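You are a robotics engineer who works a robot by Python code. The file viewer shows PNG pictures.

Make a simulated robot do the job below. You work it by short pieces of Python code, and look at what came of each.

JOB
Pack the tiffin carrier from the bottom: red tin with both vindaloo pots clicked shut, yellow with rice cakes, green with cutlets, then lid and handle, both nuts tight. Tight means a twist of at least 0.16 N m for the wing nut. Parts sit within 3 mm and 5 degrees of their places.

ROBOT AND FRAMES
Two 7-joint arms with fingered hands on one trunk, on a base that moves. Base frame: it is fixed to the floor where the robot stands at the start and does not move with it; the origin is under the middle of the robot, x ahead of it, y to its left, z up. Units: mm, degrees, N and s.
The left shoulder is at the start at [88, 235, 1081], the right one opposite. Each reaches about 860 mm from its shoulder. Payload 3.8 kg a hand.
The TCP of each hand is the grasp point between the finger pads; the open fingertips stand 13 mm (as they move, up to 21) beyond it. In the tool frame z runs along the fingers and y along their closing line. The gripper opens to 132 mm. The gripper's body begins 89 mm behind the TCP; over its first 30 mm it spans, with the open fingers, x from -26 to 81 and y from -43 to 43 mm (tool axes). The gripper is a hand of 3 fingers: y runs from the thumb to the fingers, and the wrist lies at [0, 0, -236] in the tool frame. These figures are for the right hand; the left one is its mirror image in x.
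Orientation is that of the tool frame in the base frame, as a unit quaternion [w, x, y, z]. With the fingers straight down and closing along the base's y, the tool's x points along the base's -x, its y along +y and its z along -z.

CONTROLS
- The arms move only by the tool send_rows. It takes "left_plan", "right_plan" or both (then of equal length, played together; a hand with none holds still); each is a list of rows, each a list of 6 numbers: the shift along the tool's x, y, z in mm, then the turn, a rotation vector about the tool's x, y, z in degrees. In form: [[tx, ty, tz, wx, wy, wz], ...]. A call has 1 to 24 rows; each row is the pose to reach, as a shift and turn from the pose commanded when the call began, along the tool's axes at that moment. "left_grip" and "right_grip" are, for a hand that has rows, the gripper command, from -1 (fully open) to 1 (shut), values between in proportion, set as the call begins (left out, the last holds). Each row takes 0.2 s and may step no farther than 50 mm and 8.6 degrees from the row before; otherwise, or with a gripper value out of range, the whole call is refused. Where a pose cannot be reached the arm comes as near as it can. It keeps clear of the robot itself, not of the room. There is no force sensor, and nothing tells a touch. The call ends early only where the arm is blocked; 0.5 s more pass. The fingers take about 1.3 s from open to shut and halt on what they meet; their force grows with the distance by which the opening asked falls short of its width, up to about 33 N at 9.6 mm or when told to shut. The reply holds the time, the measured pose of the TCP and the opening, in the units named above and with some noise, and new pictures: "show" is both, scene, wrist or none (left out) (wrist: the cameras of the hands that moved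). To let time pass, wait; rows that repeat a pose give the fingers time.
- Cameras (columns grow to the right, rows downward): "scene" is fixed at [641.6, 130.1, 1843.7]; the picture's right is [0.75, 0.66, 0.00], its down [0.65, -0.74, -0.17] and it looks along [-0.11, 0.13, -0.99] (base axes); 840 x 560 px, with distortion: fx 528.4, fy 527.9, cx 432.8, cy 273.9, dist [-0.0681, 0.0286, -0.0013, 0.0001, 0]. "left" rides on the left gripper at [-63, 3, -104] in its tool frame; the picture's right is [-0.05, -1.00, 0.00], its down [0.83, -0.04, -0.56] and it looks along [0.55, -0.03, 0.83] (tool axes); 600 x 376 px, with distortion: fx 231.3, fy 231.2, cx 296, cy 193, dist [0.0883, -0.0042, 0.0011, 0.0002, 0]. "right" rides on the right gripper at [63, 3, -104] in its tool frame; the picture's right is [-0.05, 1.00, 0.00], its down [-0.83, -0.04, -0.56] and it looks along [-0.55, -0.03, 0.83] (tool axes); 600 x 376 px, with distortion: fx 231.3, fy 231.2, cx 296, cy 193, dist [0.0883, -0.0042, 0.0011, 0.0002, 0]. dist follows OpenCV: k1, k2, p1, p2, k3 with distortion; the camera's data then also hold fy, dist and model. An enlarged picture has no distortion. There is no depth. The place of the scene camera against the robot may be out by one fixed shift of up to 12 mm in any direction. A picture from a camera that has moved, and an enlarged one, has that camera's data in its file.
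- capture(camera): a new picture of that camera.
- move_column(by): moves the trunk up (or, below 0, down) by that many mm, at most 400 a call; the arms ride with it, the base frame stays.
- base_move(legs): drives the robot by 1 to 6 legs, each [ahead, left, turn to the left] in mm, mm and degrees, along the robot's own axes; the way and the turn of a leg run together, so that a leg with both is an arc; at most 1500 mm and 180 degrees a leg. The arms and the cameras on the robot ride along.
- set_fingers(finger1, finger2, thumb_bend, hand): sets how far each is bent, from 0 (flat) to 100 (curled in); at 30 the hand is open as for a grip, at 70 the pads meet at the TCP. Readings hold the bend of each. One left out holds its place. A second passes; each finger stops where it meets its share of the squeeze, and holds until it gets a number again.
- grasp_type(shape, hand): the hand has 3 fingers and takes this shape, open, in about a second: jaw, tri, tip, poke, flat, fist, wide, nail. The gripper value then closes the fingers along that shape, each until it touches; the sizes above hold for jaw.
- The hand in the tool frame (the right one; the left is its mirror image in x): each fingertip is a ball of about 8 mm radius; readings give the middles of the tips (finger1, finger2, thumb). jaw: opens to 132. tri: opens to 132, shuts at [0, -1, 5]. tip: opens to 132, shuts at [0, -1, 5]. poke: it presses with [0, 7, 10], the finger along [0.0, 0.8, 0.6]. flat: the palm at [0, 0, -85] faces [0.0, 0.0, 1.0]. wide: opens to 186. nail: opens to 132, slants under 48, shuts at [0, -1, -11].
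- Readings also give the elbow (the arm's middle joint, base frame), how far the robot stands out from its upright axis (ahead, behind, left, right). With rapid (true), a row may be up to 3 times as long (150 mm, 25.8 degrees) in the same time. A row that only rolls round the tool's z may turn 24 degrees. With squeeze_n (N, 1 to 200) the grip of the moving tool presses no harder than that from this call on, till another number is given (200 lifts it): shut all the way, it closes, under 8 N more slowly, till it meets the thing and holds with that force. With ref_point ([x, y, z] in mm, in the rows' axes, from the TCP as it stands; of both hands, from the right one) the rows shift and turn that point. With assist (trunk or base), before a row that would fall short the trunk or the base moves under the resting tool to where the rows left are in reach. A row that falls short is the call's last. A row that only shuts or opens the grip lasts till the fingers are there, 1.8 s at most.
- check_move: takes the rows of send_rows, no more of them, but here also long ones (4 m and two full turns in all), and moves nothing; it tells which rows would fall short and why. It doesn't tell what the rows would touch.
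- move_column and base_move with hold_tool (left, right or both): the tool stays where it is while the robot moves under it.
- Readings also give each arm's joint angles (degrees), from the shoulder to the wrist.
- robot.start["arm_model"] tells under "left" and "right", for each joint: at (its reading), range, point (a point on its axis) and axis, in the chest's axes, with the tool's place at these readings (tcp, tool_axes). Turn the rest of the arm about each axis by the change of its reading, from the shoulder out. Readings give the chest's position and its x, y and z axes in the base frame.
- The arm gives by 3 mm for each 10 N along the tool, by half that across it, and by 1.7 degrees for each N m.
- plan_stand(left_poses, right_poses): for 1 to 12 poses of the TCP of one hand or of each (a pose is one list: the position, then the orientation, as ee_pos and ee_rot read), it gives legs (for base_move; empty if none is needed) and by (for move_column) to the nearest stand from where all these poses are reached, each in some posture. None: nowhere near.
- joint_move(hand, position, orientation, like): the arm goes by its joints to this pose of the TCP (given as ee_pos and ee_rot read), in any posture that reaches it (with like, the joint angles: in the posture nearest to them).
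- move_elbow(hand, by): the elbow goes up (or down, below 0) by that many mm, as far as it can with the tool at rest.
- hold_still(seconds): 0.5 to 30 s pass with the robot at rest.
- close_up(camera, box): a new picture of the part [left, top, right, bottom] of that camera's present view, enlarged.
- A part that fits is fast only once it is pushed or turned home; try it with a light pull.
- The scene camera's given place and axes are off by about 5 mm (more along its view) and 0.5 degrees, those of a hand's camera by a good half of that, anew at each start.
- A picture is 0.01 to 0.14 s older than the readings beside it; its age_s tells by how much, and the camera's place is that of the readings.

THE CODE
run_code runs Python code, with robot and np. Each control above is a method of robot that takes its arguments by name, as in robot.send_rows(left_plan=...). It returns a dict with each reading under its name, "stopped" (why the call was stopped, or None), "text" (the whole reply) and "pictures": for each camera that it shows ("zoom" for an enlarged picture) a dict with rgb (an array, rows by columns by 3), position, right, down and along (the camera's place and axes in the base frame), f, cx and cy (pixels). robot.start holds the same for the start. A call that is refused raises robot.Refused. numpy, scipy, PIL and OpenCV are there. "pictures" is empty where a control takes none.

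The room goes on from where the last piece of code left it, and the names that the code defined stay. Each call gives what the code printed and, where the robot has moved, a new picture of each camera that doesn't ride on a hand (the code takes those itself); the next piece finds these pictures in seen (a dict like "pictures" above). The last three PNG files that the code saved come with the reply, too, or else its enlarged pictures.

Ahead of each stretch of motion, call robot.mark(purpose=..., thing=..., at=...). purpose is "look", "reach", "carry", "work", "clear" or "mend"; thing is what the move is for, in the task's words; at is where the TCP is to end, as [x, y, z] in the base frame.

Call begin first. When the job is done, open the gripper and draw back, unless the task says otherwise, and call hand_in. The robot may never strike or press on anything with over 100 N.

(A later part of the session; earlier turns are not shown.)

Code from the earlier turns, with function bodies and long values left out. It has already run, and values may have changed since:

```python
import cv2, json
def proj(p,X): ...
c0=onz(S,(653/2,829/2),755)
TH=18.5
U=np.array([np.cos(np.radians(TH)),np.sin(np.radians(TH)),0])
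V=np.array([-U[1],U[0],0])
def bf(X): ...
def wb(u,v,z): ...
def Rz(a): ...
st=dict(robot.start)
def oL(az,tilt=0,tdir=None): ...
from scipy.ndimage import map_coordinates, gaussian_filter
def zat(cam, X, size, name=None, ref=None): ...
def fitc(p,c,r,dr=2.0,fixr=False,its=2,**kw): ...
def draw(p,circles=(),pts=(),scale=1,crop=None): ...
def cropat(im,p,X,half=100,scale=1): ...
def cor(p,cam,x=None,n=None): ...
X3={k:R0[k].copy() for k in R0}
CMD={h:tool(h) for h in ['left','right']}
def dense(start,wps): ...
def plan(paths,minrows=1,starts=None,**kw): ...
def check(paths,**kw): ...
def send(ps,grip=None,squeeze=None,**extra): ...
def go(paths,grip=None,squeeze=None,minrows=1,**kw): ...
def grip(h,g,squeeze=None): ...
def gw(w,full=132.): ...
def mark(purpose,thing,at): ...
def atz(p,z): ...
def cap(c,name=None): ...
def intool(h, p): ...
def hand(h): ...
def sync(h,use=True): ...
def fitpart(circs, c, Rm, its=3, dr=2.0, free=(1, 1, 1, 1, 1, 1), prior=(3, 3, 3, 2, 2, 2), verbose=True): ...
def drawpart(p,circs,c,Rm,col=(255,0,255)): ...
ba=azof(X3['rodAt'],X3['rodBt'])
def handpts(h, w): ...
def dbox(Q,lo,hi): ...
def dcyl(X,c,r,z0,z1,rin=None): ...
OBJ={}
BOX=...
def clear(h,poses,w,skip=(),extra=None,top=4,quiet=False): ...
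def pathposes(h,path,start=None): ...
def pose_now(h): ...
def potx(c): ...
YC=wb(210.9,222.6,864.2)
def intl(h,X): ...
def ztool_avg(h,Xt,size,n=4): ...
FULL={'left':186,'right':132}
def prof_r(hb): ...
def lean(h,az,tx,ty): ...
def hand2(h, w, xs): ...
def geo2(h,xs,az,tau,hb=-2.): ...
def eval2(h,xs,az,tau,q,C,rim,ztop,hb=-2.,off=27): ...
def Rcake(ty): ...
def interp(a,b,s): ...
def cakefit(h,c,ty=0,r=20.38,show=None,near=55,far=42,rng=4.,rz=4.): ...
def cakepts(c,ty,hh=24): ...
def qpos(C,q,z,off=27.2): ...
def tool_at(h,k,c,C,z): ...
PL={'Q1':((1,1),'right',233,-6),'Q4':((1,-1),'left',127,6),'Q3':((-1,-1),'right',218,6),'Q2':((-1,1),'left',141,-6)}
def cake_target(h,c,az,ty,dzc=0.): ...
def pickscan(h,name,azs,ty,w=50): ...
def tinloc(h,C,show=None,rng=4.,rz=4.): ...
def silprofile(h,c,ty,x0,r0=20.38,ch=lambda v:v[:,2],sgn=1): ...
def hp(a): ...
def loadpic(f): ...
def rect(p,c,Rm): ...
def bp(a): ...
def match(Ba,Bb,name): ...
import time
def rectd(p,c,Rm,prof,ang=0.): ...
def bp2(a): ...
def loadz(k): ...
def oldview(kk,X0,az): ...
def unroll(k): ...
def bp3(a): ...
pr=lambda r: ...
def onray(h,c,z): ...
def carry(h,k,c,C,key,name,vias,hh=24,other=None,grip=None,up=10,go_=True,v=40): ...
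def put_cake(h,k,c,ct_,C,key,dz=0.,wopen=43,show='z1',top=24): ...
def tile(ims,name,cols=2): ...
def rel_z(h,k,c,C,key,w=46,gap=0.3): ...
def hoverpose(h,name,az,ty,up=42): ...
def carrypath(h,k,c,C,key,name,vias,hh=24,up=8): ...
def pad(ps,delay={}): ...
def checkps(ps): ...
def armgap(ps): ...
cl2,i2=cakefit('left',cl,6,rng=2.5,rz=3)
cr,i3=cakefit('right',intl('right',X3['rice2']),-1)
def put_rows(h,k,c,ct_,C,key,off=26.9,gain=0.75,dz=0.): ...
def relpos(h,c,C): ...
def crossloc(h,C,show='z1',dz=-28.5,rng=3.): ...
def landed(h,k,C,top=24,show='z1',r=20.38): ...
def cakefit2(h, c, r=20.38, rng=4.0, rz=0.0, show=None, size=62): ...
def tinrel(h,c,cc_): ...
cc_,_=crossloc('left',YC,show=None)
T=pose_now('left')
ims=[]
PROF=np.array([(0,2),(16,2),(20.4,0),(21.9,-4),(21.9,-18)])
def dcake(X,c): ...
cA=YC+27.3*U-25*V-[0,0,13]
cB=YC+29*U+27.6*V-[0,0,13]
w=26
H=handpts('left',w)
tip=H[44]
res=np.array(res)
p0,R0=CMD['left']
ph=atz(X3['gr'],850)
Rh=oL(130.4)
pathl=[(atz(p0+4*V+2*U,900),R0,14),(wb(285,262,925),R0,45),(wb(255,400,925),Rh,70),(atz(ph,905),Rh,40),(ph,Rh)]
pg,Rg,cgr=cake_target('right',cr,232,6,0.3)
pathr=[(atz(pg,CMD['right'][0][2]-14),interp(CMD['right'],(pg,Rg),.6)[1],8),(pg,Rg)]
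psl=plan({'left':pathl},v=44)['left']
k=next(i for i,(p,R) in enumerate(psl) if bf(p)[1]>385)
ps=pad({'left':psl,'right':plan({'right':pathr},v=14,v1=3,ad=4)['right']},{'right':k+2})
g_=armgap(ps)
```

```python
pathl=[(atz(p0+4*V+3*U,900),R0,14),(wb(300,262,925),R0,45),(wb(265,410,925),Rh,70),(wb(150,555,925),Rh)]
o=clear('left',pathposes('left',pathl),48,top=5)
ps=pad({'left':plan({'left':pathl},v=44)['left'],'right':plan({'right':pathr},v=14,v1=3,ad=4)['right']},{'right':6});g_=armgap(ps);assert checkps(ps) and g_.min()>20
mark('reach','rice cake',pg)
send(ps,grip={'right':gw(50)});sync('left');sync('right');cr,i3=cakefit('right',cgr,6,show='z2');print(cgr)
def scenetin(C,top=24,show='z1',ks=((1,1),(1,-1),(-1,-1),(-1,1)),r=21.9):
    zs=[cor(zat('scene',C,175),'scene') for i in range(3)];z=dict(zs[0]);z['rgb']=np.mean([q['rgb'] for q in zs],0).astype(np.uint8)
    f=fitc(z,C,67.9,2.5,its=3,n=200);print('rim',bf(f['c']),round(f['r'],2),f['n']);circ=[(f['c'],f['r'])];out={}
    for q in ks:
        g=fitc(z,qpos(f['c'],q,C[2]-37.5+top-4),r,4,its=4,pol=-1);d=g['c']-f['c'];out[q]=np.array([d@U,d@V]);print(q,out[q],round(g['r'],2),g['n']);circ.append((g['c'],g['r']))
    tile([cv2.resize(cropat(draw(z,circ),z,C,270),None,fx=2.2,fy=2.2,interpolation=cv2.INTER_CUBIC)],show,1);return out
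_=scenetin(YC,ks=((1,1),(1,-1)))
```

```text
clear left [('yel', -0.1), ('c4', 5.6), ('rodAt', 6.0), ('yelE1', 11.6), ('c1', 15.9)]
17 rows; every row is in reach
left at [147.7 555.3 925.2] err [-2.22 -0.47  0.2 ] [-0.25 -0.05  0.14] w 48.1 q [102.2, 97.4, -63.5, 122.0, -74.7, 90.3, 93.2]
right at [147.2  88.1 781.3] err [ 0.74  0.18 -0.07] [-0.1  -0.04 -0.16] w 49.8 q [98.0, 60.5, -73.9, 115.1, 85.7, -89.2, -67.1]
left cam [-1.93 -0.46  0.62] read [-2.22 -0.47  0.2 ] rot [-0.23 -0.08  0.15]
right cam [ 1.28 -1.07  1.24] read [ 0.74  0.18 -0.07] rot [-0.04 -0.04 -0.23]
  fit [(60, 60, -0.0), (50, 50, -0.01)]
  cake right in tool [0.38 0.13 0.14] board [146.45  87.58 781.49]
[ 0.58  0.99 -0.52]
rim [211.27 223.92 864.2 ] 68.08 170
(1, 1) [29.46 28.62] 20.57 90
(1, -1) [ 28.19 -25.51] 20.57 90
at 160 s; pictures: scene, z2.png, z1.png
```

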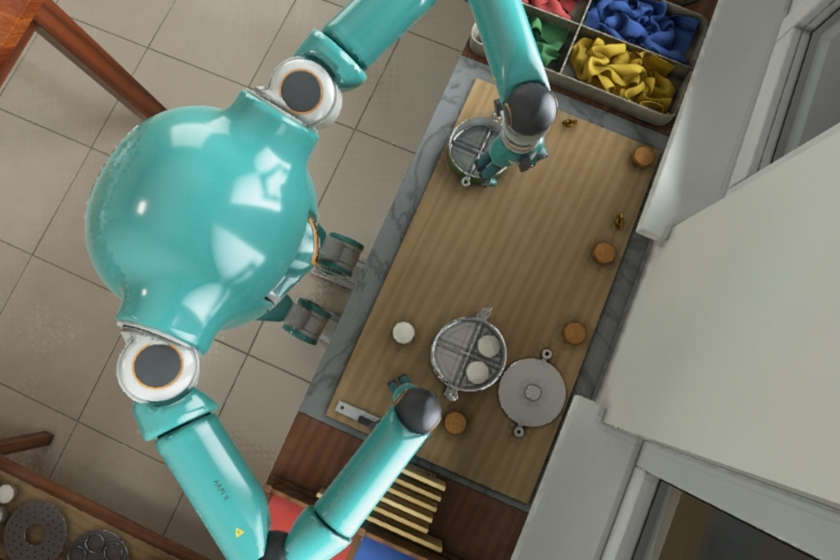

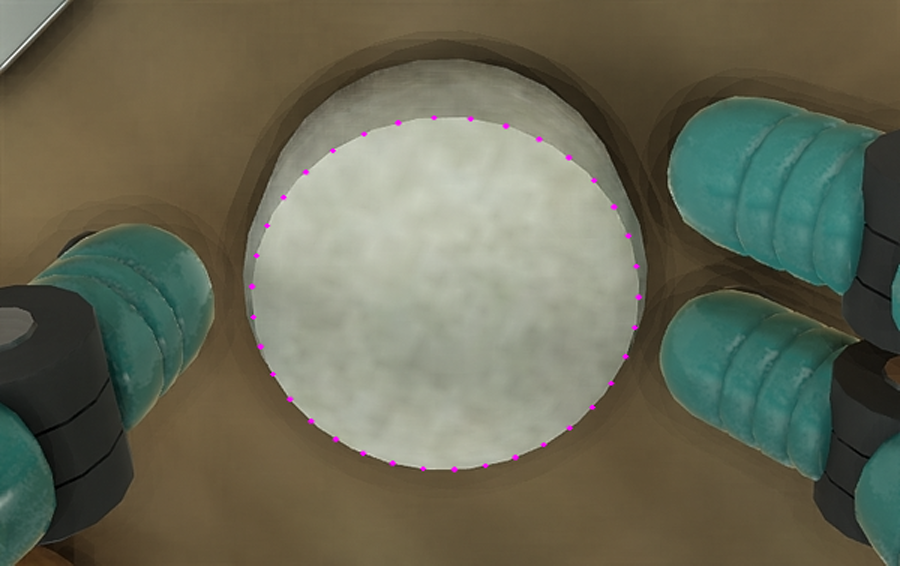

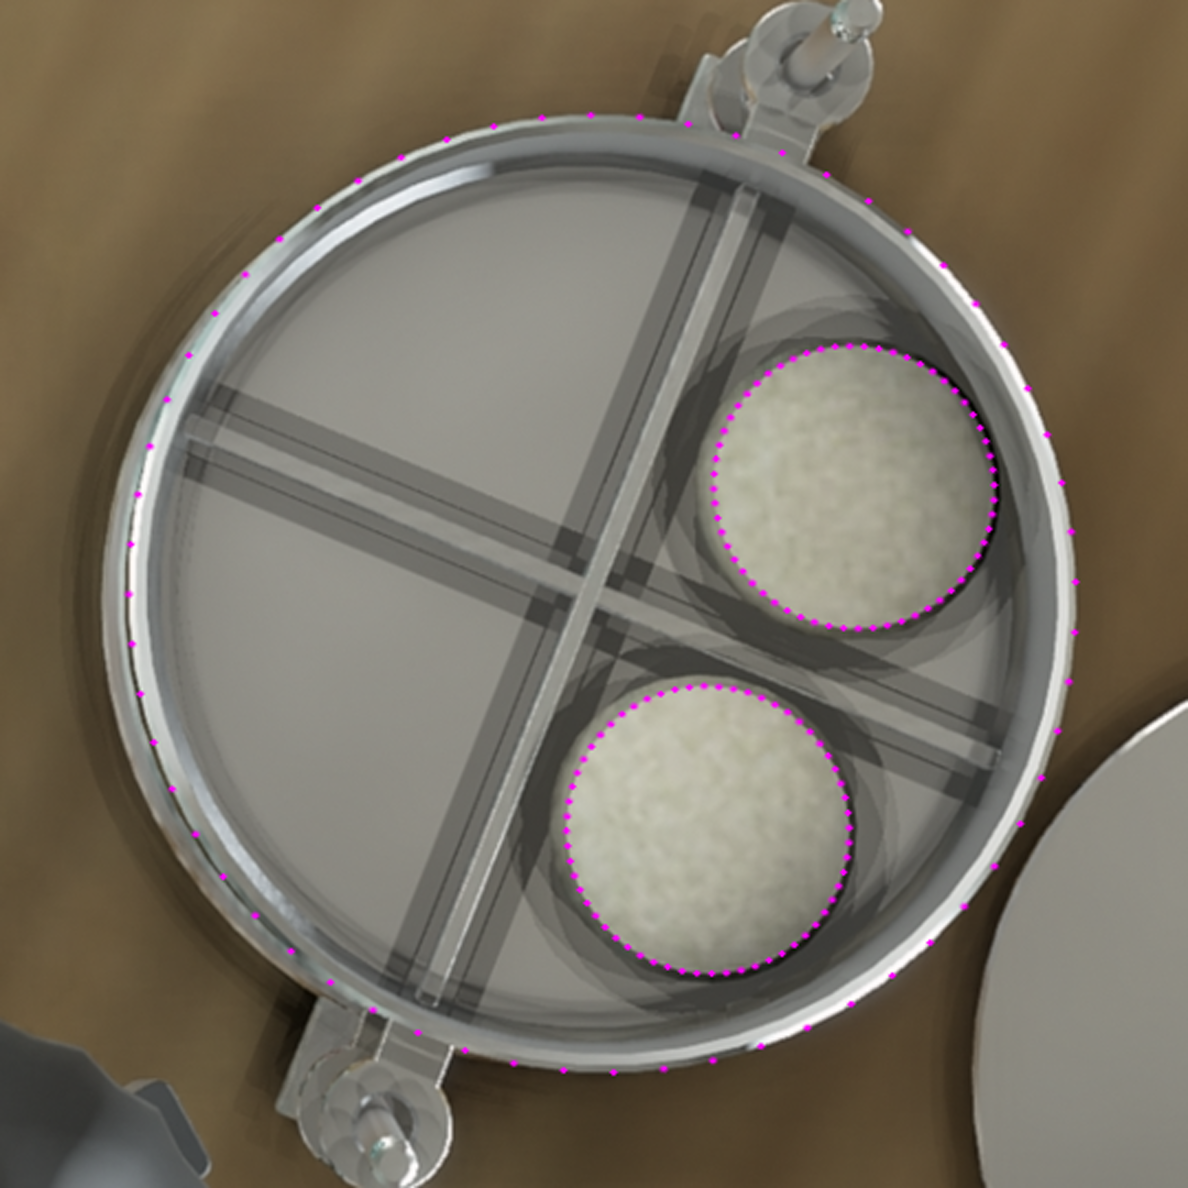

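```python
YC=wb(211.1,223.6,864.0);OBJ['yel']=(YC,68,821.5,864.0,65.3)
def closeon(h,dz=0.,dxy=np.zeros(3)):
    p0,R0=CMD[h]
    if abs(dz)>0.3: send({h:[(p0+dxy+[0,0,dz],R0)]*3},grip={h:gw(28,FULL[h])},squeeze=8)
    else: grip(h,gw(28,FULL[h]),squeeze=8)
    hand(h)
def aimpos(h,k,C,z,off=27.0,comp=1.6):
    q,_,az,ty=PL[k];return qpos(C,q,z,off)+lean(h,az,0,0)[:,1]*comp
def tool_at(h,k,c,C,z):
    q,_,az,ty=PL[k];R=lean(h,az,0,ty);return aimpos(h,k,C,z)-R@c,R
mark('carry','rice cake',qpos(YC,(-1,-1),870))
closeon('right',-1.2);sync('right',False);c1,i1=cakefit('right',cr-[0,0,1.2],6,rng=2.5,rz=2,show='z1')
cr=onray('right',c1,-1.0);print(cr)
for da in (-3,0,3,6):
    PL['Q3']=((-1,-1),'right',218+da,6);z=rel_z('right','Q3',cr,YC,'yel');p,R=tool_at('right','Q3',cr,YC,z);print(da,z-YC[2],end='');clear('right',[(p+[0,0,d],R) for d in range(0,50,5)],48)
```

```text
right at [147.3  87.9 780.3] err [0.77 0.16 0.11] [-0.11 -0.19 -0.09] w 39.2 q [97.9, 60.5, -73.9, 115.1, 85.5, -89.1, -67.1]
right clock 161.0 w 39.2 bend [59.0, 58.0, 58.0] [[12.9, 26.8, 4.9], [-12.2, 27.4, 5.0], [-0.1, -28.1, 4.2]]
right cam [-0.58  0.31  0.93] read [0.77 0.16 0.11] rot [-0.03 -0.1  -0.07]
  fit [(60, 60, 0.0), (50, 50, -0.0)]
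  cake right in tool [ 0.31  0.58 -0.72] board [146.09  88.36 781.36]
[ 0.48  0.59 -1.  ]
-3 4.75  clear right [('yel', -0.1), ('rodAt', 2.1), ('yelE1', 11.1), ('c4', 15.4)]
0 7.25  clear right [('yel', -0.1), ('rodAt', 4.9), ('yelE1', 13.6), ('c4', 15.1)]
3 9.75  clear right [('yel', 0.0), ('rodAt', 7.8), ('c4', 15.2), ('yelE1', 16.0)]
6 11.0  clear right [('yel', 0.1), ('rodAt', 10.7), ('c4', 14.8), ('yelE1', 17.8)]
at 161 s; pictures: scene, z1.png
```

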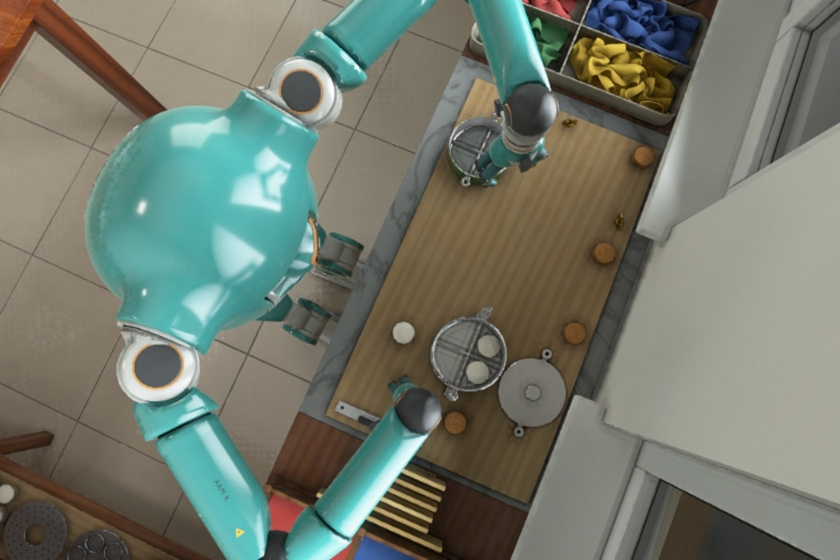

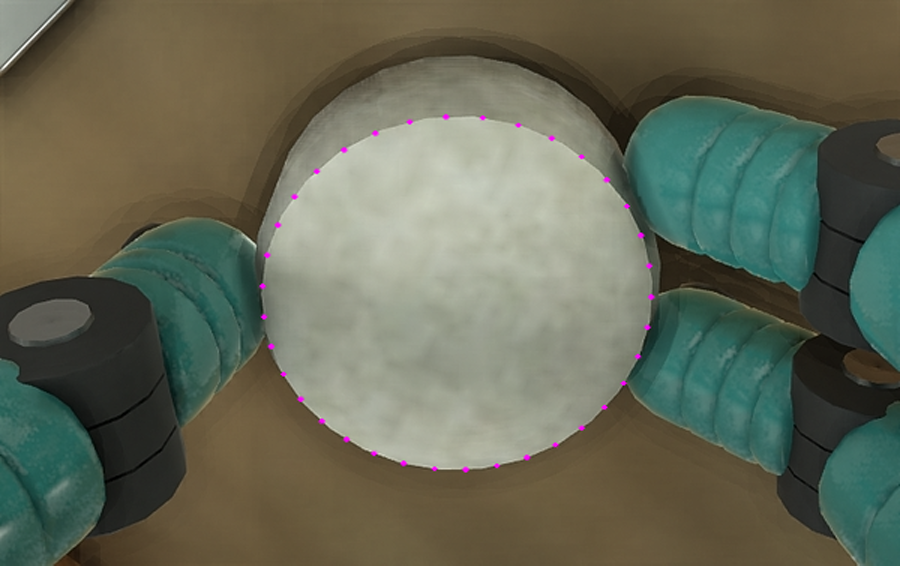

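```python
PL['Q3']=((-1,-1),'right',217,6);p0,R0=CMD['right']
pathr=carrypath('right','Q3',cr,YC,'yel','rice2',[(p0-3*U,-70,0,14),(wb(128,112,0),0,.6,40),(wb(150,182,0),5,1,30)],up=7)
pathl=[(atz(X3['gr'],905),oL(130.4),40),(atz(X3['gr'],850),oL(130.4))]
ps=pad({'right':plan({'right':pathr},v=40,v1=4)['right'],'left':plan({'left':pathl},v=30)['left']},{'right':1});assert checkps(ps)
send(ps,grip={'left':gw(152,186)});OBJ.pop('rice2');hand('right');sync('right');sync('left')
c1,i1=cakefit('right',cr,6,rng=2.5,rz=2);cr=onray('right',c1,-1.0);cc_,i2=crossloc('right',YC,show=None);tz,i3=tinloc('right',YC);print(tinrel('right',cr,cc_),tinrel('right',cr,tz));tile([i1,i2],'z1',2)
```

```text
clear right [('rodAt', -2.4), ('board', -0.2), ('yel', 5.3), ('c4', 11.2), ('yelE1', 19.5)]
Traceback (most recent call last):
  File "code151", line 2, in <module>
    pathr=carrypath('right','Q3',cr,YC,'yel','rice2',[(p0-3*U,-70,0,14),(wb(128,112,0),0,.6,40),(wb(150,182,0),5,1,30)],up=7)
  File "code139", line 4, in carrypath
    o=clear(h,pathposes(h,path),38,extra=cakepts(c,PL[k][3],hh),skip=(name,),top=5);assert o[0][1]>2.5
                                                                                           ^^^^^^^^^^^
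AssertionError
at 161 s; pictures: none, as the robot has not moved
```

```python
def fastclear(h,path,w,extra,skip,start=None,n=45):
    P,Rr=dense(start or CMD[h],path);i=np.linspace(0,len(P)-1,n).astype(int);H=handpts(h,w)[::2]
    if extra is not None: H=np.vstack([H,np.array(extra)[::2]])
    X=(np.einsum('nij,kj->nki',Rr[i].as_matrix(),H[:,:3])+P[i][:,None]);r=H[:,3][None];D=np.full(len(i),1e9);Xf=X.reshape(-1,3)
    for k,(c,rr,z0,z1,rin) in OBJ.items():
        if k in skip or np.hypot(*(P[:,:2]-c[:2]).T).min()>rr+110: continue
        D=np.minimum(D,(dcyl(Xf,c,rr,z0,z1,rin).reshape(len(i),-1)-r).min(1))
    Q=np.c_[(Xf-c0)@U,(Xf-c0)@V,Xf[:,2]]
    for k,(lo,hi) in BOX.items():
        if k not in skip: D=np.minimum(D,(dbox(Q,lo,hi).reshape(len(i),-1)-r).min(1))
    return D,P[i],np.linalg.norm(np.diff(P,axis=0),axis=1).sum()
def optpath(h,head,vias,tail,w,extra=None,skip=(),want=12,its=260,seed=0):
    # vias: [u,v,z,share of the turn,blend]
    rs=np.random.RandomState(seed);a=(head[-1][0],head[-1][1]) if head else CMD[h];b=(tail[0][0],tail[0][1]);x=np.array(vias,float)
    mk=lambda x:head+[(wb(*q[:3]),interp(a,b,float(np.clip(q[3],0,1)))[1],q[4]) for q in x]+tail
    def cost(x):
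        D,P,L=fastclear(h,mk(x),w,extra,skip);return L+4*np.sum(np.maximum(want-D,0)**2)/len(D)*6
    best=cost(x);s=np.array([14,14,8,.15,0])
    for it in range(its):
        y=x+rs.randn(*x.shape)*s*(1-.85*it/its)*(rs.rand(*x.shape)<.45);c=cost(y)
        if c<best: best,x=c,y
    print('vias',x.round(1).tolist());return mk(x)
def carrypath(h,k,c,C,key,name,vias,hh=24,up=7,lift=18):
    z=rel_z(h,k,c,C,key);ph,Rh=tool_at(h,k,c,C,z+up);p0,R0=CMD[h];zt=C[2]+hh+14;ex=cakepts(c,PL[k][3],hh)
    path=optpath(h,[(p0+[0,0,lift+10],R0,10)],vias,[(atz(ph,zt),Rh,14),(ph,Rh)],40,ex,skip=(name,))
    o=clear(h,pathposes(h,path),40,extra=ex,skip=(name,'board'),top=5);assert o[0][1]>2.5
    return path
t0=time.time();pathr=carrypath('right','Q3',cr,YC,'yel','rice2',[(125,115,895,.6,40),(150,205,905,1,30)]);print(time.time()-t0)
```

```text
vias [[122.1, 156.4, 879.7, 0.7, 40.0], [166.8, 220.5, 899.5, 0.6, 30.0]]
  clear right [('yel', -0.3), ('rodAt', 4.2), ('c4', 11.2), ('yelE1', 19.3), ('handle', 25.5)]
Traceback (most recent call last):
  File "code152", line 28, in <module>
    t0=time.time();pathr=carrypath('right','Q3',cr,YC,'yel','rice2',[(125,115,895,.6,40),(150,205,905,1,30)]);print(time.time()-t0)
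                         ~~~~~~~~~^^^^^^^^^^^^^^^^^^^^^^^^^^^^^^^^^^^^^^^^^^^^^^^^^^^^^^^^^^^^^^^^^^^^^^^^^^^
  File "code152", line 26, in carrypath
    o=clear(h,pathposes(h,path),40,extra=ex,skip=(name,'board'),top=5);assert o[0][1]>2.5
                                                                              ^^^^^^^^^^^
AssertionError
at 161 s; pictures: none, as the robot has not moved
```

```python
def fastclear(h,path,w,extra,skip,start=None,ds=5.):
    P,Rr=dense(start or CMD[h],path);S=np.r_[0,np.cumsum(np.linalg.norm(np.diff(P,axis=0),axis=1))];i=np.unique(np.searchsorted(S,np.r_[np.arange(0,S[-1],ds),S[-1]-1e-6]));H=handpts(h,w)
    if extra is not None: H=np.vstack([H,np.array(extra)])
    X=(np.einsum('nij,kj->nki',Rr[i].as_matrix(),H[:,:3])+P[i][:,None]);r=H[:,3][None];D=np.full(len(i),1e9);Xf=X.reshape(-1,3)
    for k,(c,rr,z0,z1,rin) in OBJ.items():
        if k in skip or np.hypot(*(P[:,:2]-c[:2]).T).min()>rr+110: continue
        D=np.minimum(D,(dcyl(Xf,c,rr,z0,z1,rin).reshape(len(i),-1)-r).min(1))
    Q=np.c_[(Xf-c0)@U,(Xf-c0)@V,Xf[:,2]]
    for k,(lo,hi) in BOX.items():
        if k not in skip: D=np.minimum(D,(dbox(Q,lo,hi).reshape(len(i),-1)-r).min(1))
    return D,P[i],S[-1]
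def optpath(h,head,vias,tail,w,extra=None,skip=(),want=15,its=400,seed=0):
    rs=np.random.RandomState(seed);a=(head[-1][0],head[-1][1]) if head else CMD[h];b=(tail[0][0],tail[0][1]);x=np.array(vias,float)
    mk=lambda x:head+[(wb(*q[:3]),interp(a,b,float(np.clip(q[3],0,1)))[1],q[4]) for q in x]+tail
    def cost(x):
        D,P,L=fastclear(h,mk(x),w,extra,skip);s=np.r_[0,np.clip(x[:,3],0,1),1];return L+0.6*np.sum(np.maximum(want-D,0)**2)+60*np.abs(np.diff(s)).sum()
    best=cost(x);s=np.array([14,14,8,.15,0])
    for it in range(its):
        y=x+rs.randn(*x.shape)*s*(1-.85*it/its)*(rs.rand(*x.shape)<.45);c=cost(y)
        if c<best: best,x=c,y
    print('vias',x.round(1).tolist(),'clear along',fastclear(h,mk(x),w,extra,skip)[0][::3].round(0).astype(int).tolist());return mk(x)
t0=time.time();pathr=carrypath('right','Q3',cr,YC,'yel','rice2',[(120,125,895,.6,40),(150,205,905,1,30)]);print(time.time()-t0)
```

```text
vias [[105.9, 159.4, 898.4, 0.4, 40.0], [178.3, 226.8, 907.6, 0.8, 30.0]] clear along [11, 11, 12, 18, 28, 35, 40, 38, 35, 30, 23, 16, 15, 15, 18, 21, 17, 6, 4]
  clear right [('rodAt', 4.2), ('yel', 5.2), ('c4', 11.2), ('yelE1', 19.3), ('handle', 25.5)]
10.127227067947388
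at 161 s; pictures: none, as the robot has not moved
```

```python
pathl=[(atz(X3['gr'],905),oL(130.4),40),(atz(X3['gr'],850),oL(130.4))]
ps=pad({'right':plan({'right':pathr},v=40,v1=4)['right'],'left':plan({'left':pathl},v=30)['left']});assert checkps(ps)
send(ps,grip={'left':gw(152,186)});OBJ.pop('rice2');hand('right');sync('right');sync('left')
c1,i1=cakefit('right',cr,6,rng=2.5,rz=2);cr=onray('right',c1,-1.0);cc_,i2=crossloc('right',YC,show=None);tz,i3=tinloc('right',YC);print(tinrel('right',cr,cc_),tinrel('right',cr,tz));tile([i1,i2],'z1',2)
```

```text
16 rows; every row is in reach
right at [184.2 198.8 874.5] err [ 0.23  1.11 -2.21] [0.05 0.25 0.13] w 36.7 q [113.0, 44.0, -70.3, 97.8, 96.8, -98.0, -50.0]
left at [ 74.5 634.5 846.9] err [-1.44 -0.29 -3.1 ] [-0.25 -0.05  0.14] w 150.0 q [92.9, 118.0, -75.3, 133.3, -80.1, 71.2, 80.6]
right clock 164.6 w 36.7 bend [59.0, 58.0, 59.0] [[12.9, 26.8, 4.9], [-12.2, 27.4, 5.0], [-0.5, -26.6, 3.9]]
right cam [-0.83 -0.84 -0.48] read [ 0.23  1.11 -2.21] rot [0.07 0.23 0.18]
left cam [ 0.06 -1.34 -1.36] read [-1.44 -0.29 -3.1 ] rot [-0.27 -0.01  0.2 ]
  fit [(52, 42, 0.0), (50, 49, -0.0)]
  cake right in tool [ 0.29  1.15 -0.62] board [182.68 198.73 876.77]
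  cross: tin in tool [-40.62   4.02   7.88] board shift [1.51 1.49]
  fit [(151, 110, 0.0)]
  tin in tool [-38.64   3.92   8.99] board shift [-0.09  0.16 -0.9 ]
[-30.08 -26.47  13.17] [-28.48 -25.14  14.07]
at 165 s; pictures: scene, z1.png
```

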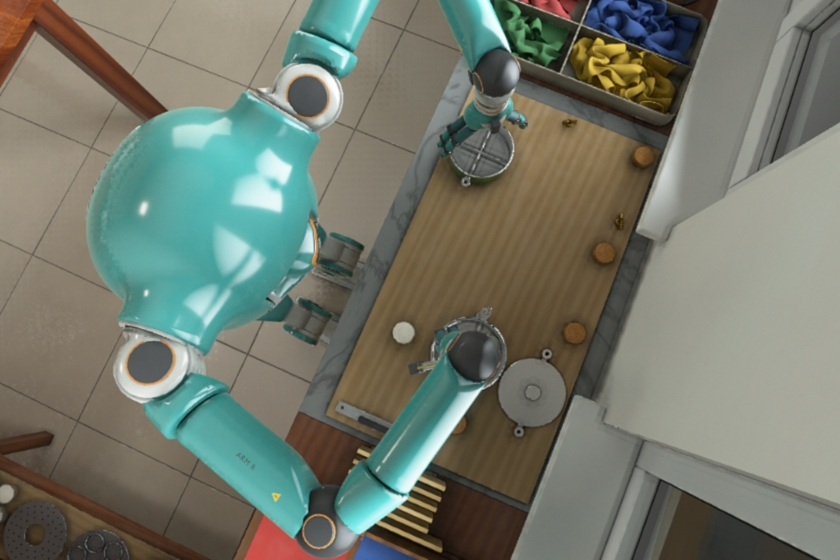

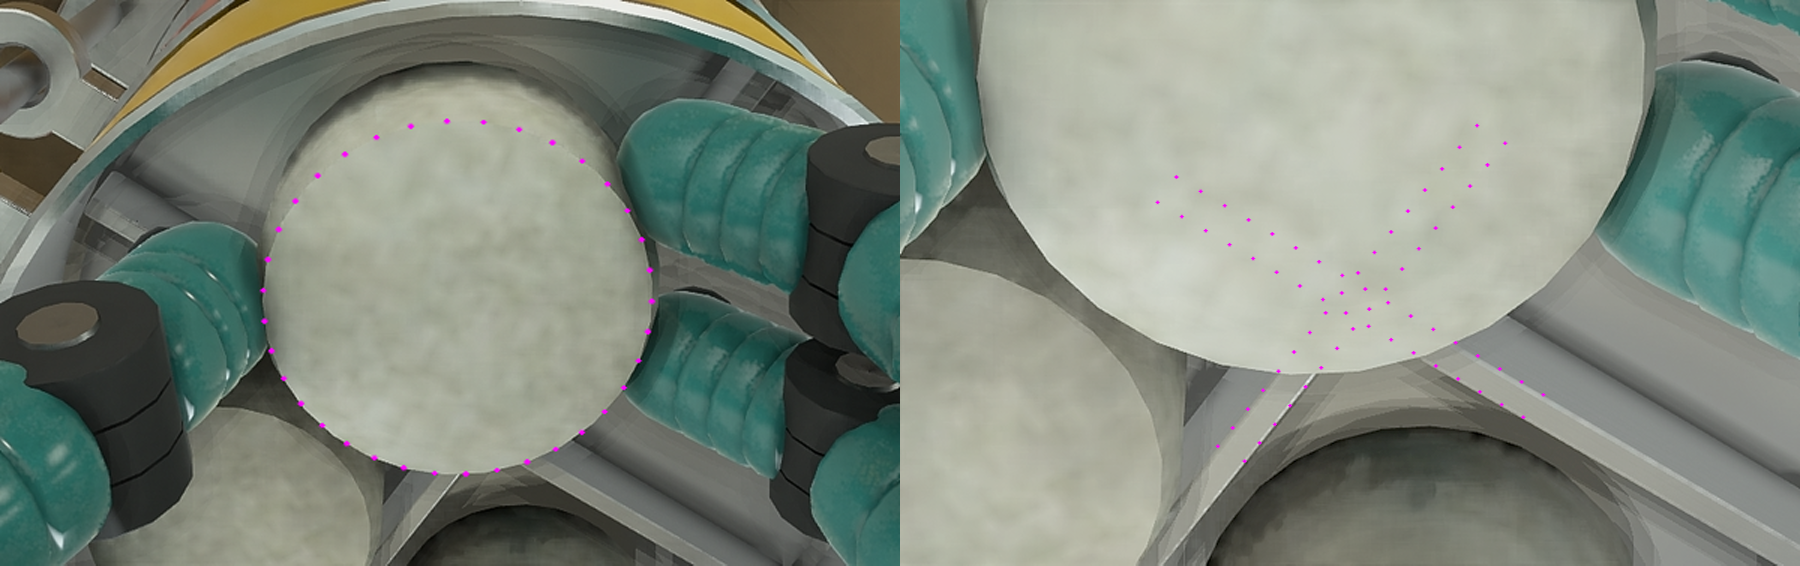

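```python
print({k:v for k,v in st.items() if 'elbow' in k} if isinstance(st,dict) else st)
def put(h,k,c,C,key,ref,top=24,r=20.38,gain=0.75,tol=1.3):
    z=rel_z(h,k,c,C,key);aim=aimpos(h,k,C,z)-C
    def where():
        tz,_=tinloc(h,C);v=pose_now(h)[1]@(c-tz)
        if ref=='cross': cc_,_=crossloc(h,C,show=None);v[:2]=(pose_now(h)[1]@(c-cc_))[:2]
        e=aim-v;print('  to go',np.array([e@U,e@V,e[2]]));return e
    d=where()*[gain,gain,1];p0,R0=CMD[h]
    send({h:[(p0+d*[.6,.6,.35],R0),(p0+d*[1,1,.8],R0),(p0+d,R0)]});sync(h);e=where()
    if np.hypot(*e[:2])>tol or e[2]>1.5: return None
    return letgo(h,k,C,ref,top,r)
def letgo(h,k,C,ref,top=24,r=20.38):
    grip(h,gw(49,FULL[h]));hand(h);sync(h)
    tz,i1=tinloc(h,C);ct2=crossloc(h,C,show=None)[0] if ref=='cross' else tz;T=pose_now(h)
    c2,i2=cakefit(h,tz+T[1].T@(qpos(C,PL[k][0],C[2]-37+top)-C),PL[k][3],r=r,rng=5,rz=1.5);v=tinrel(h,c2,ct2);v[2]=tinrel(h,c2,tz)[2];print('LANDED',v)
    tile([cv2.resize(i1,None,fx=.75,fy=.75),i2],'z1',2);return v
v=put('right','Q3',cr,YC,'yel','rim')
```

```text
{'left_elbow': [140.1, 617.9, 1173.2], 'right_elbow': [672.1, -118.0, 1089.6]}
  fit [(156, 100, 0.0)]
  tin in tool [-38.65   4.07   8.98] board shift [-0.18  0.28 -0.89]
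  to go [ 0.28 -0.31 -8.06]
right at [185.4 198.7 868.8] err [1.2  1.44 0.34] [0.04 0.19 0.09] w 36.7 q [112.4, 43.7, -70.6, 97.6, 96.1, -97.5, -50.2]
right cam [0.56 1.24 0.91] read [1.2  1.44 0.34] rot [0.02 0.18 0.1 ]
  fit [(132, 92, -0.02)]
  tin in tool [-37.08   2.89   1.13] board shift [ 0.78 -0.99 -0.35]
  to go [ 0.45 -1.73 -0.12]
at 166 s; pictures: scene, 1067_zoom.png, 1072_zoom.png
```

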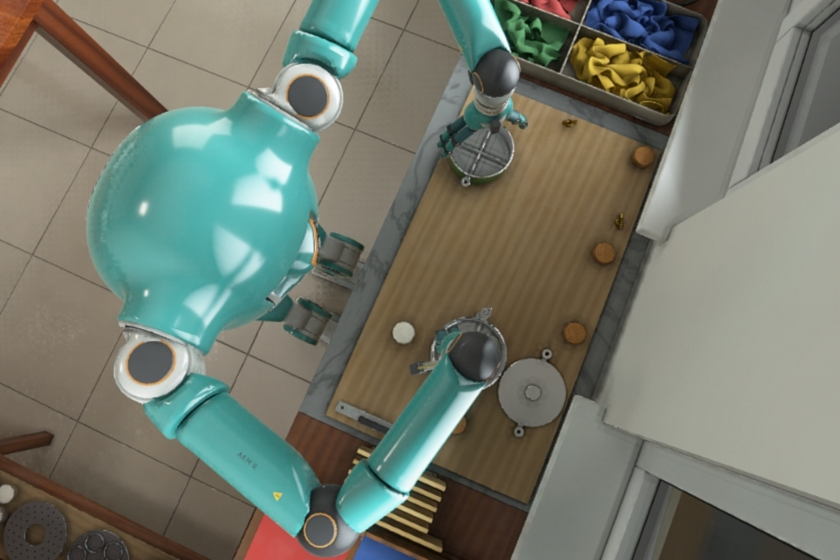

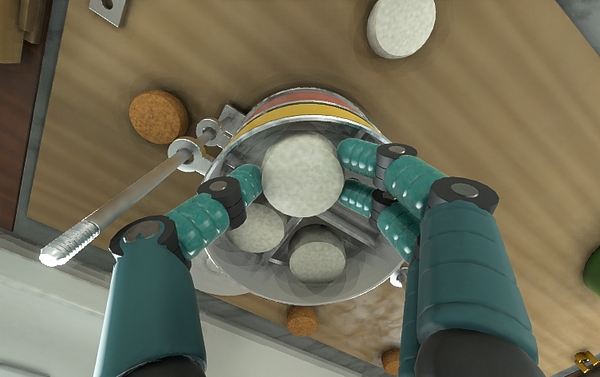

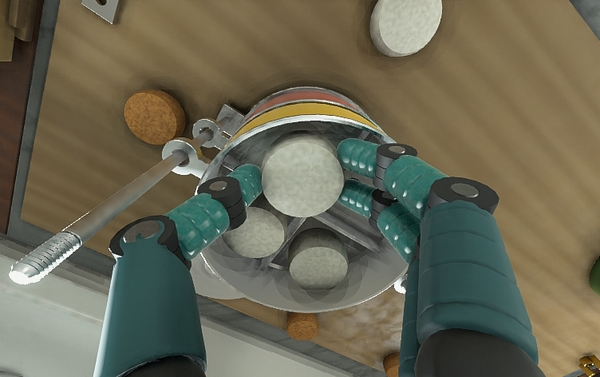

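```python
def visible(h,X,w=40,pad_=2.):
    o=np.array([63. if h=='right' else -63.,3,-104]);H=handpts(h,w)[:66];D=X-o;L=np.linalg.norm(D,axis=1);Dn=D/L[:,None];t=(H[:,:3]-o)@Dn.T
    d=np.sqrt(np.maximum(((H[:,:3]-o)**2).sum(1)[:,None]-t**2,0));return ~((d<H[:,3][:,None]+pad_)&(t<L[None])&(t>0)).any(0)
def tinfine(h,C,c0_=None,w=40,show='z1',held=None):
    T=pose_now(h);Rw=T[1].T@Rz(TH+ba-90);cw=T[1].T@(np.array(C)-T[0]);c1=cw if c0_ is None else c0_;pt=intool(h,cap(h))
    A=np.arange(0,360,2.);X=c1+np.c_[68*np.cos(np.radians(A)),68*np.sin(np.radians(A)),0*A]@Rw.T;uv=proj(pt,X)
    ok=visible(h,X,w)&(uv[:,0]>8)&(uv[:,0]<592)&(uv[:,1]>8)&(uv[:,1]<368);circs=[]
    if held is not None:
        o=np.array(pt['position']);s=(held[2]-o[2])/(X[:,2]-o[2]);Y=o+(X-o)*s[:,None];ok&=~((np.hypot(*(Y-held)[:,:2].T)<25)&(s<1))
    for a in range(0,360,30):
        m=ok&(A>=a)&(A<a+30)
        if m.sum()<5: continue
        a0,a1=A[m].min(),A[m].max();am=np.radians((a0+a1)/2);z=intool(h,zat(h,c1+Rw@[68*np.cos(am),68*np.sin(am),0],45,ref=pt))
        circs.append((z,(0,0,0),67.9,dict(a0=a0,a1=a1,n=int(m.sum())*2)))
    for sg in (1,-1):
        e=c1+Rw@[0,82*sg,-6];q=proj(pt,e)[0]
        if visible(h,e[None],w,8)[0] and 25<q[0]<575 and 25<q[1]<350: circs.append((intool(h,zat(h,e,32,ref=pt)),(0,82*sg,-6),9.4,dict(a0=90*sg-135,a1=90*sg+135,n=50)))
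    c,_=fitpart(circs,c1,Rw,dr=1.6,its=4,free=(1,1,1,0,0,0),prior=(2,2,1.5,1,1,1));d=T[1]@(c-cw);print('  tin in tool',c,'board shift',np.array([d@U,d@V,d[2]]))
    if show: tile([drawpart(q[0],circs+[(0,(0,0,0),65.3,0)],c,Rw) for q in circs],show,3)
    return c
tz=tinfine('right',YC,held=cr);print(tinrel('right',cr,tz))
```

```text
fit [(30, 12, -0.32), (30, 26, -0.03), (30, 30, 0.04), (23, 23, -0.05), (30, 30, 0.01), (28, 25, 0.06), (15, 8, 0.01), (28, 8, -0.46), (24, 9, -0.14)]
  tin in tool [-36.23   4.35   0.  ] board shift [-0.68 -0.26  0.87]
[-27.1  -24.56   4.89]
at 166 s; pictures: z1.png
```

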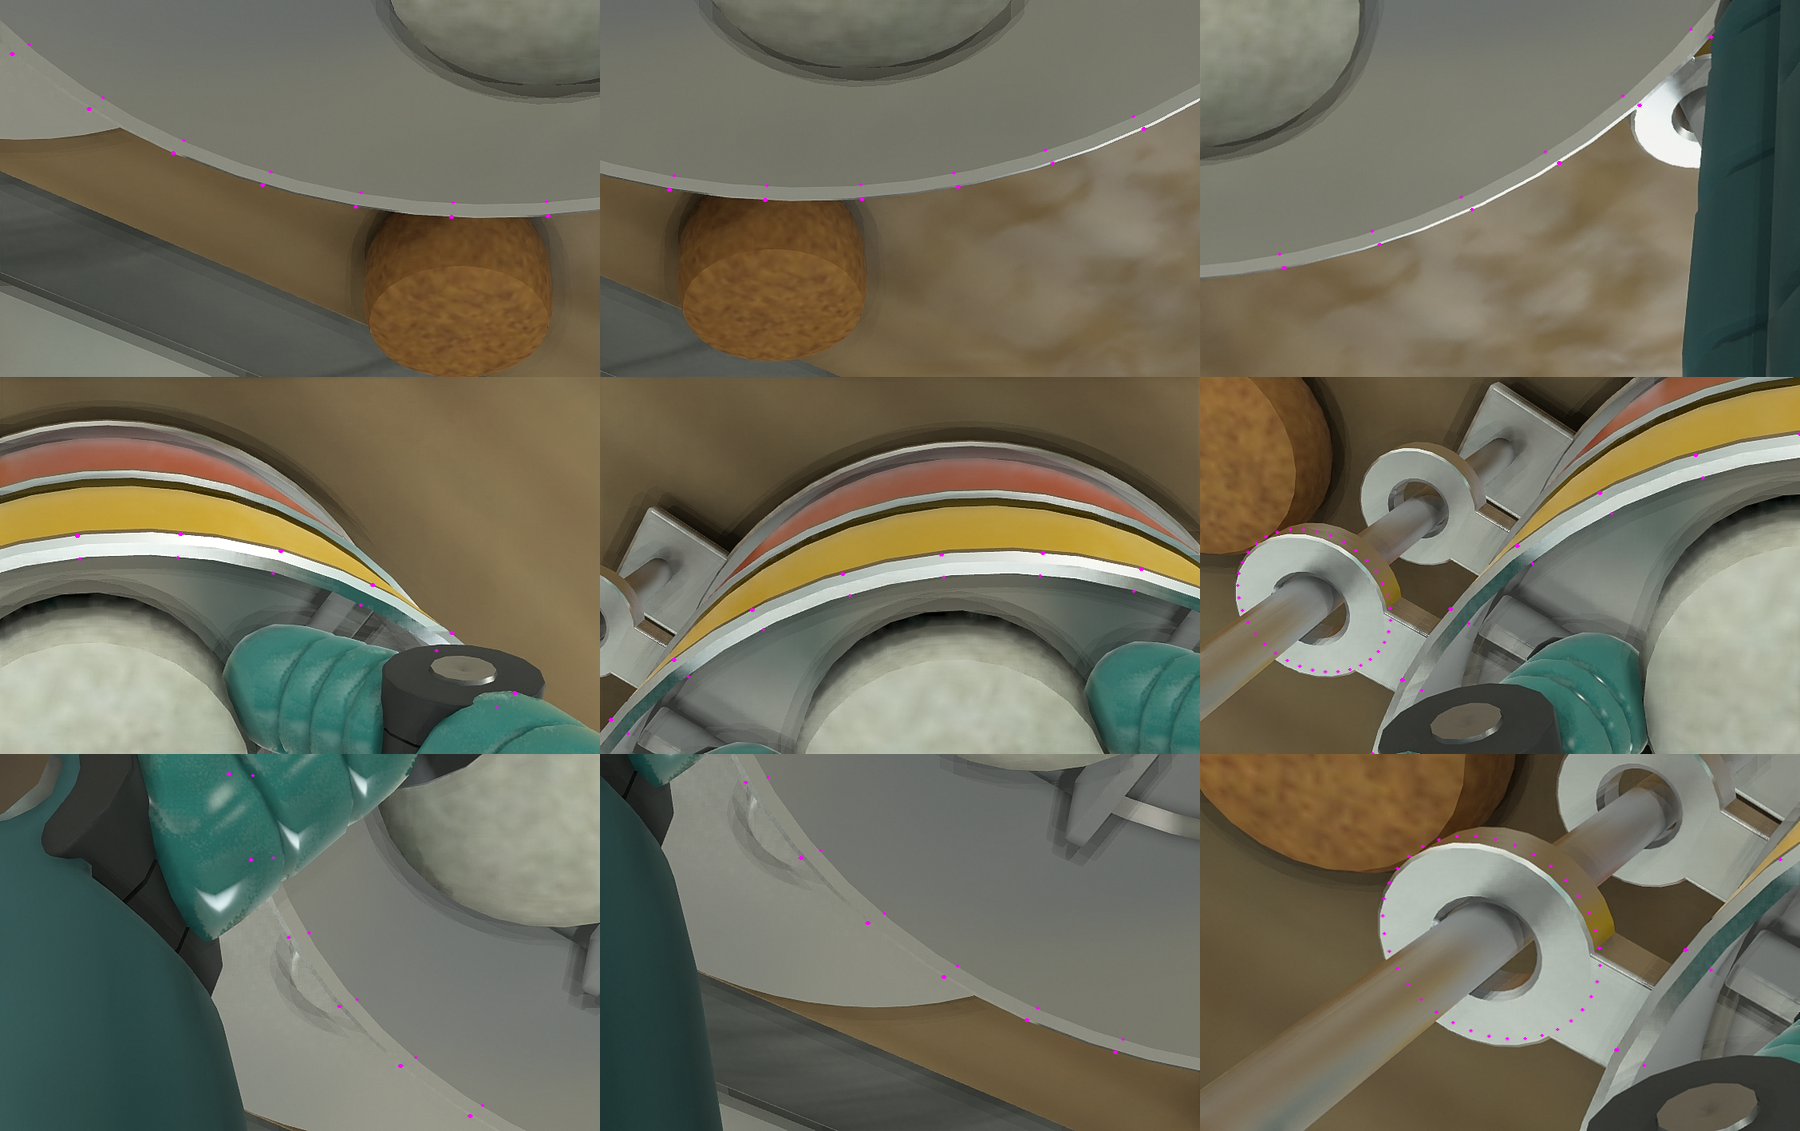

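```python
p0,R0=CMD['right'];send({'right':[(p0-0.5*U-1.1*V+[0,0,0.3],R0)]});sync('right');tz=tinfine('right',YC,held=cr,show=None);print(tinrel('right',cr,tz))
v=letgo('right','Q3',YC,'rim')
```

```text
right at [184.8 197.4 869.9] err [1.08 1.11 1.09] [0.19 0.1  0.06] w 36.7 q [112.4, 44.0, -70.5, 97.9, 96.2, -97.6, -50.2]
right cam [0.92 0.08 1.21] read [1.08 1.11 1.09] rot [0.1  0.08 0.1 ]
  fit [(30, 11, -0.33), (30, 28, 0.02), (30, 30, 0.05), (22, 22, -0.07), (30, 30, 0.03), (25, 22, 0.07), (15, 8, -0.03), (28, 8, -0.48), (25, 8, -0.2)]
  tin in tool [-37.61   5.13   0.69] board shift [-0.62 -0.24  0.72]
[-27.66 -25.98   5.66]
right at [184.9 197.5 870. ] err [1.14 1.31 1.03] [0.01 0.13 0.04] w 47.9 q [112.4, 44.0, -70.5, 97.9, 96.2, -97.6, -50.2]
right clock 167.1 w 47.9 bend [56.0, 55.0, 55.0] [[11.7, 31.8, 5.6], [-11.7, 32.4, 4.5], [0.2, -32.7, 4.0]]
right cam [0.96 0.26 1.04] read [1.14 1.31 1.03] rot [-0.    0.09  0.07]
  fit [(153, 104, -0.01)]
  tin in tool [-38.22   5.58   3.13] board shift [-0.55  0.44 -1.82]
  fit [(60, 60, -0.01), (50, 50, 0.01)]
  cake right in tool [-2.34  2.68 17.78] board [182.61 199.27 851.41]
LANDED [-27.95 -24.77 -10.77]
at 167 s; pictures: scene, z1.png
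```

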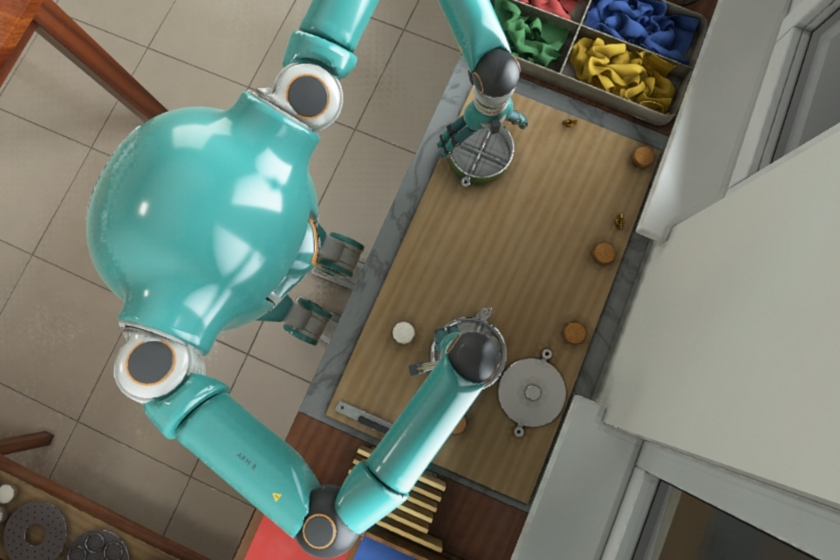

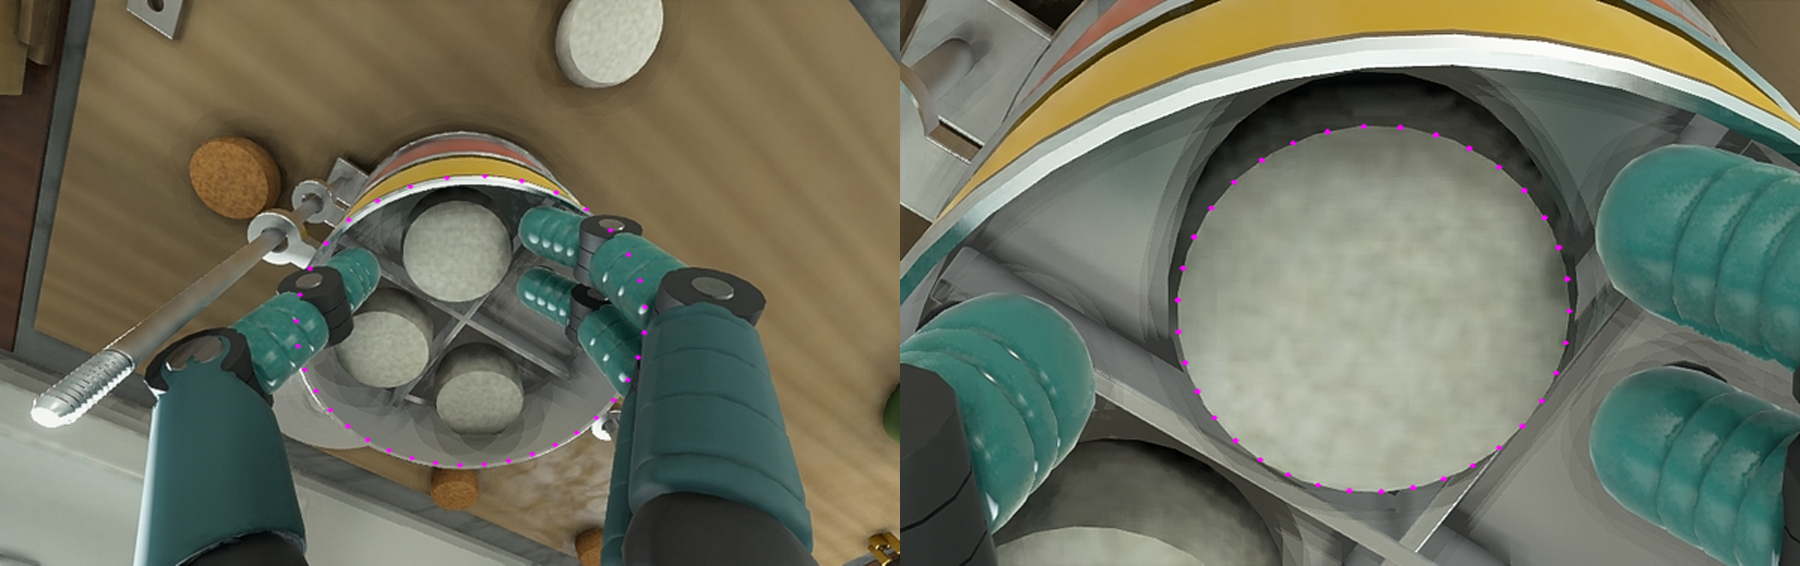

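```python
OBJ['c3']=(qpos(YC,(-1,-1),0,26.5),22,826,853,None)
def aimpos(h,k,C,z,off=27.1,comp=0.): return qpos(C,PL[k][0],z,off)
PL['Q2']=((-1,1),'right',127,6)
pickscan('right','rice1',range(150,200,12),6)
ph,R=hoverpose('right','rice1',172,6);p0,R0=CMD['right']
pathr=optpath('right',[(p0+[0,0,18]+2*V,R0,8)],[(150,210,895,.3,30),(90,215,885,.9,30)],[(ph,R)],50,skip=(),its=200)
o=clear('right',pathposes('right',pathr),49,top=5);assert 'every row' in check({'right':pathr})['text'] and o[0][1]>-1.5 and o[1][1]>2.5
mark('reach','rice cake',ph-[0,0,42]);go({'right':pathr},v=40);sync('right')
cr,i3=cakefit('right',intl('right',X3['rice1']),6,show='z2')
def scenetin(C,top=24,show='z1',ks=((1,1),(1,-1),(-1,-1),(-1,1)),r=20.45):
    zs=[cor(zat('scene',C,175),'scene') for i in range(3)];z=dict(zs[0]);z['rgb']=np.mean([q['rgb'] for q in zs],0).astype(np.uint8)
    f=fitc(z,C,67.9,2.5,its=3,n=200);print('rim',bf(f['c']),round(f['r'],2),f['n']);circ=[(f['c'],f['r'])];out={}
    for q in ks:
        g=fitc(z,qpos(f['c'],q,C[2]-37+top),r,4,its=4,pol=-1);d=g['c']-f['c'];out[q]=np.array([d@U,d@V]);print(q,out[q],round(g['r'],2),g['n']);circ.append((g['c'],g['r']))
    tile([cv2.resize(cropat(draw(z,circ),z,C,270),None,fx=1.8,fy=1.8,interpolation=cv2.INTER_CUBIC)],show,1);return out
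_=scenetin(YC,ks=((1,1),(1,-1),(-1,-1)))
```

```text
150 [('board', 9.2), ('stack', 16.4), ('yel', 18.0), ('c3', 47.4)]
162 [('board', 9.2), ('yel', 24.6), ('stack', 26.4), ('c3', 52.5)]
174 [('board', 9.2), ('yel', 31.0), ('stack', 36.6), ('c3', 51.8)]
186 [('board', 9.2), ('yel', 32.6), ('stack', 46.5), ('c3', 53.0)]
198 [('board', 9.2), ('yel', 29.7), ('stack', 44.6), ('c3', 50.2)]
vias [[190.2, 215.6, 888.5, -0.3, 30.0], [124.0, 226.2, 896.4, 0.8, 30.0]] clear along [-1, 6, 15, 15, 14, 15, 16, 16, 20, 26, 30, 34]
  clear right [('yel', -0.7), ('rodAt', 3.2), ('c3', 7.4), ('yelE1', 11.5), ('c4', 15.5)]
14 rows; every row is in reach
right fingertips at the last pose, as now bent (base frame): [[536.0, 170.0, 819.0], [560.0, 174.0, 816.0], [560.0, 108.0, 819.0]]
right at [ 79.1 213.6 821.9] err [ 1.38 -0.13 -0.95] [ 0.1  -0.12 -0.05] w 48.3 q [107.5, 45.9, -74.4, 119.8, 93.0, -87.1, 13.1]
right cam [-0.14  1.32 -1.11] read [ 1.38 -0.13 -0.95] rot [ 0.06 -0.09 -0.01]
  fit [(57, 56, -0.0), (50, 50, -0.01)]
  cake right in tool [-2.37  0.56 39.77] board [ 76.59 215.21 782.69]
rim [211.26 223.91 864.  ] 68.09 137
(1, 1) [29.1 28.3] 20.48 89
(1, -1) [ 27.84 -25.59] 20.48 90
(-1, -1) [-27.93 -24.05] 20.47 90
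at 170 s; pictures: scene, z2.png, z1.png
```

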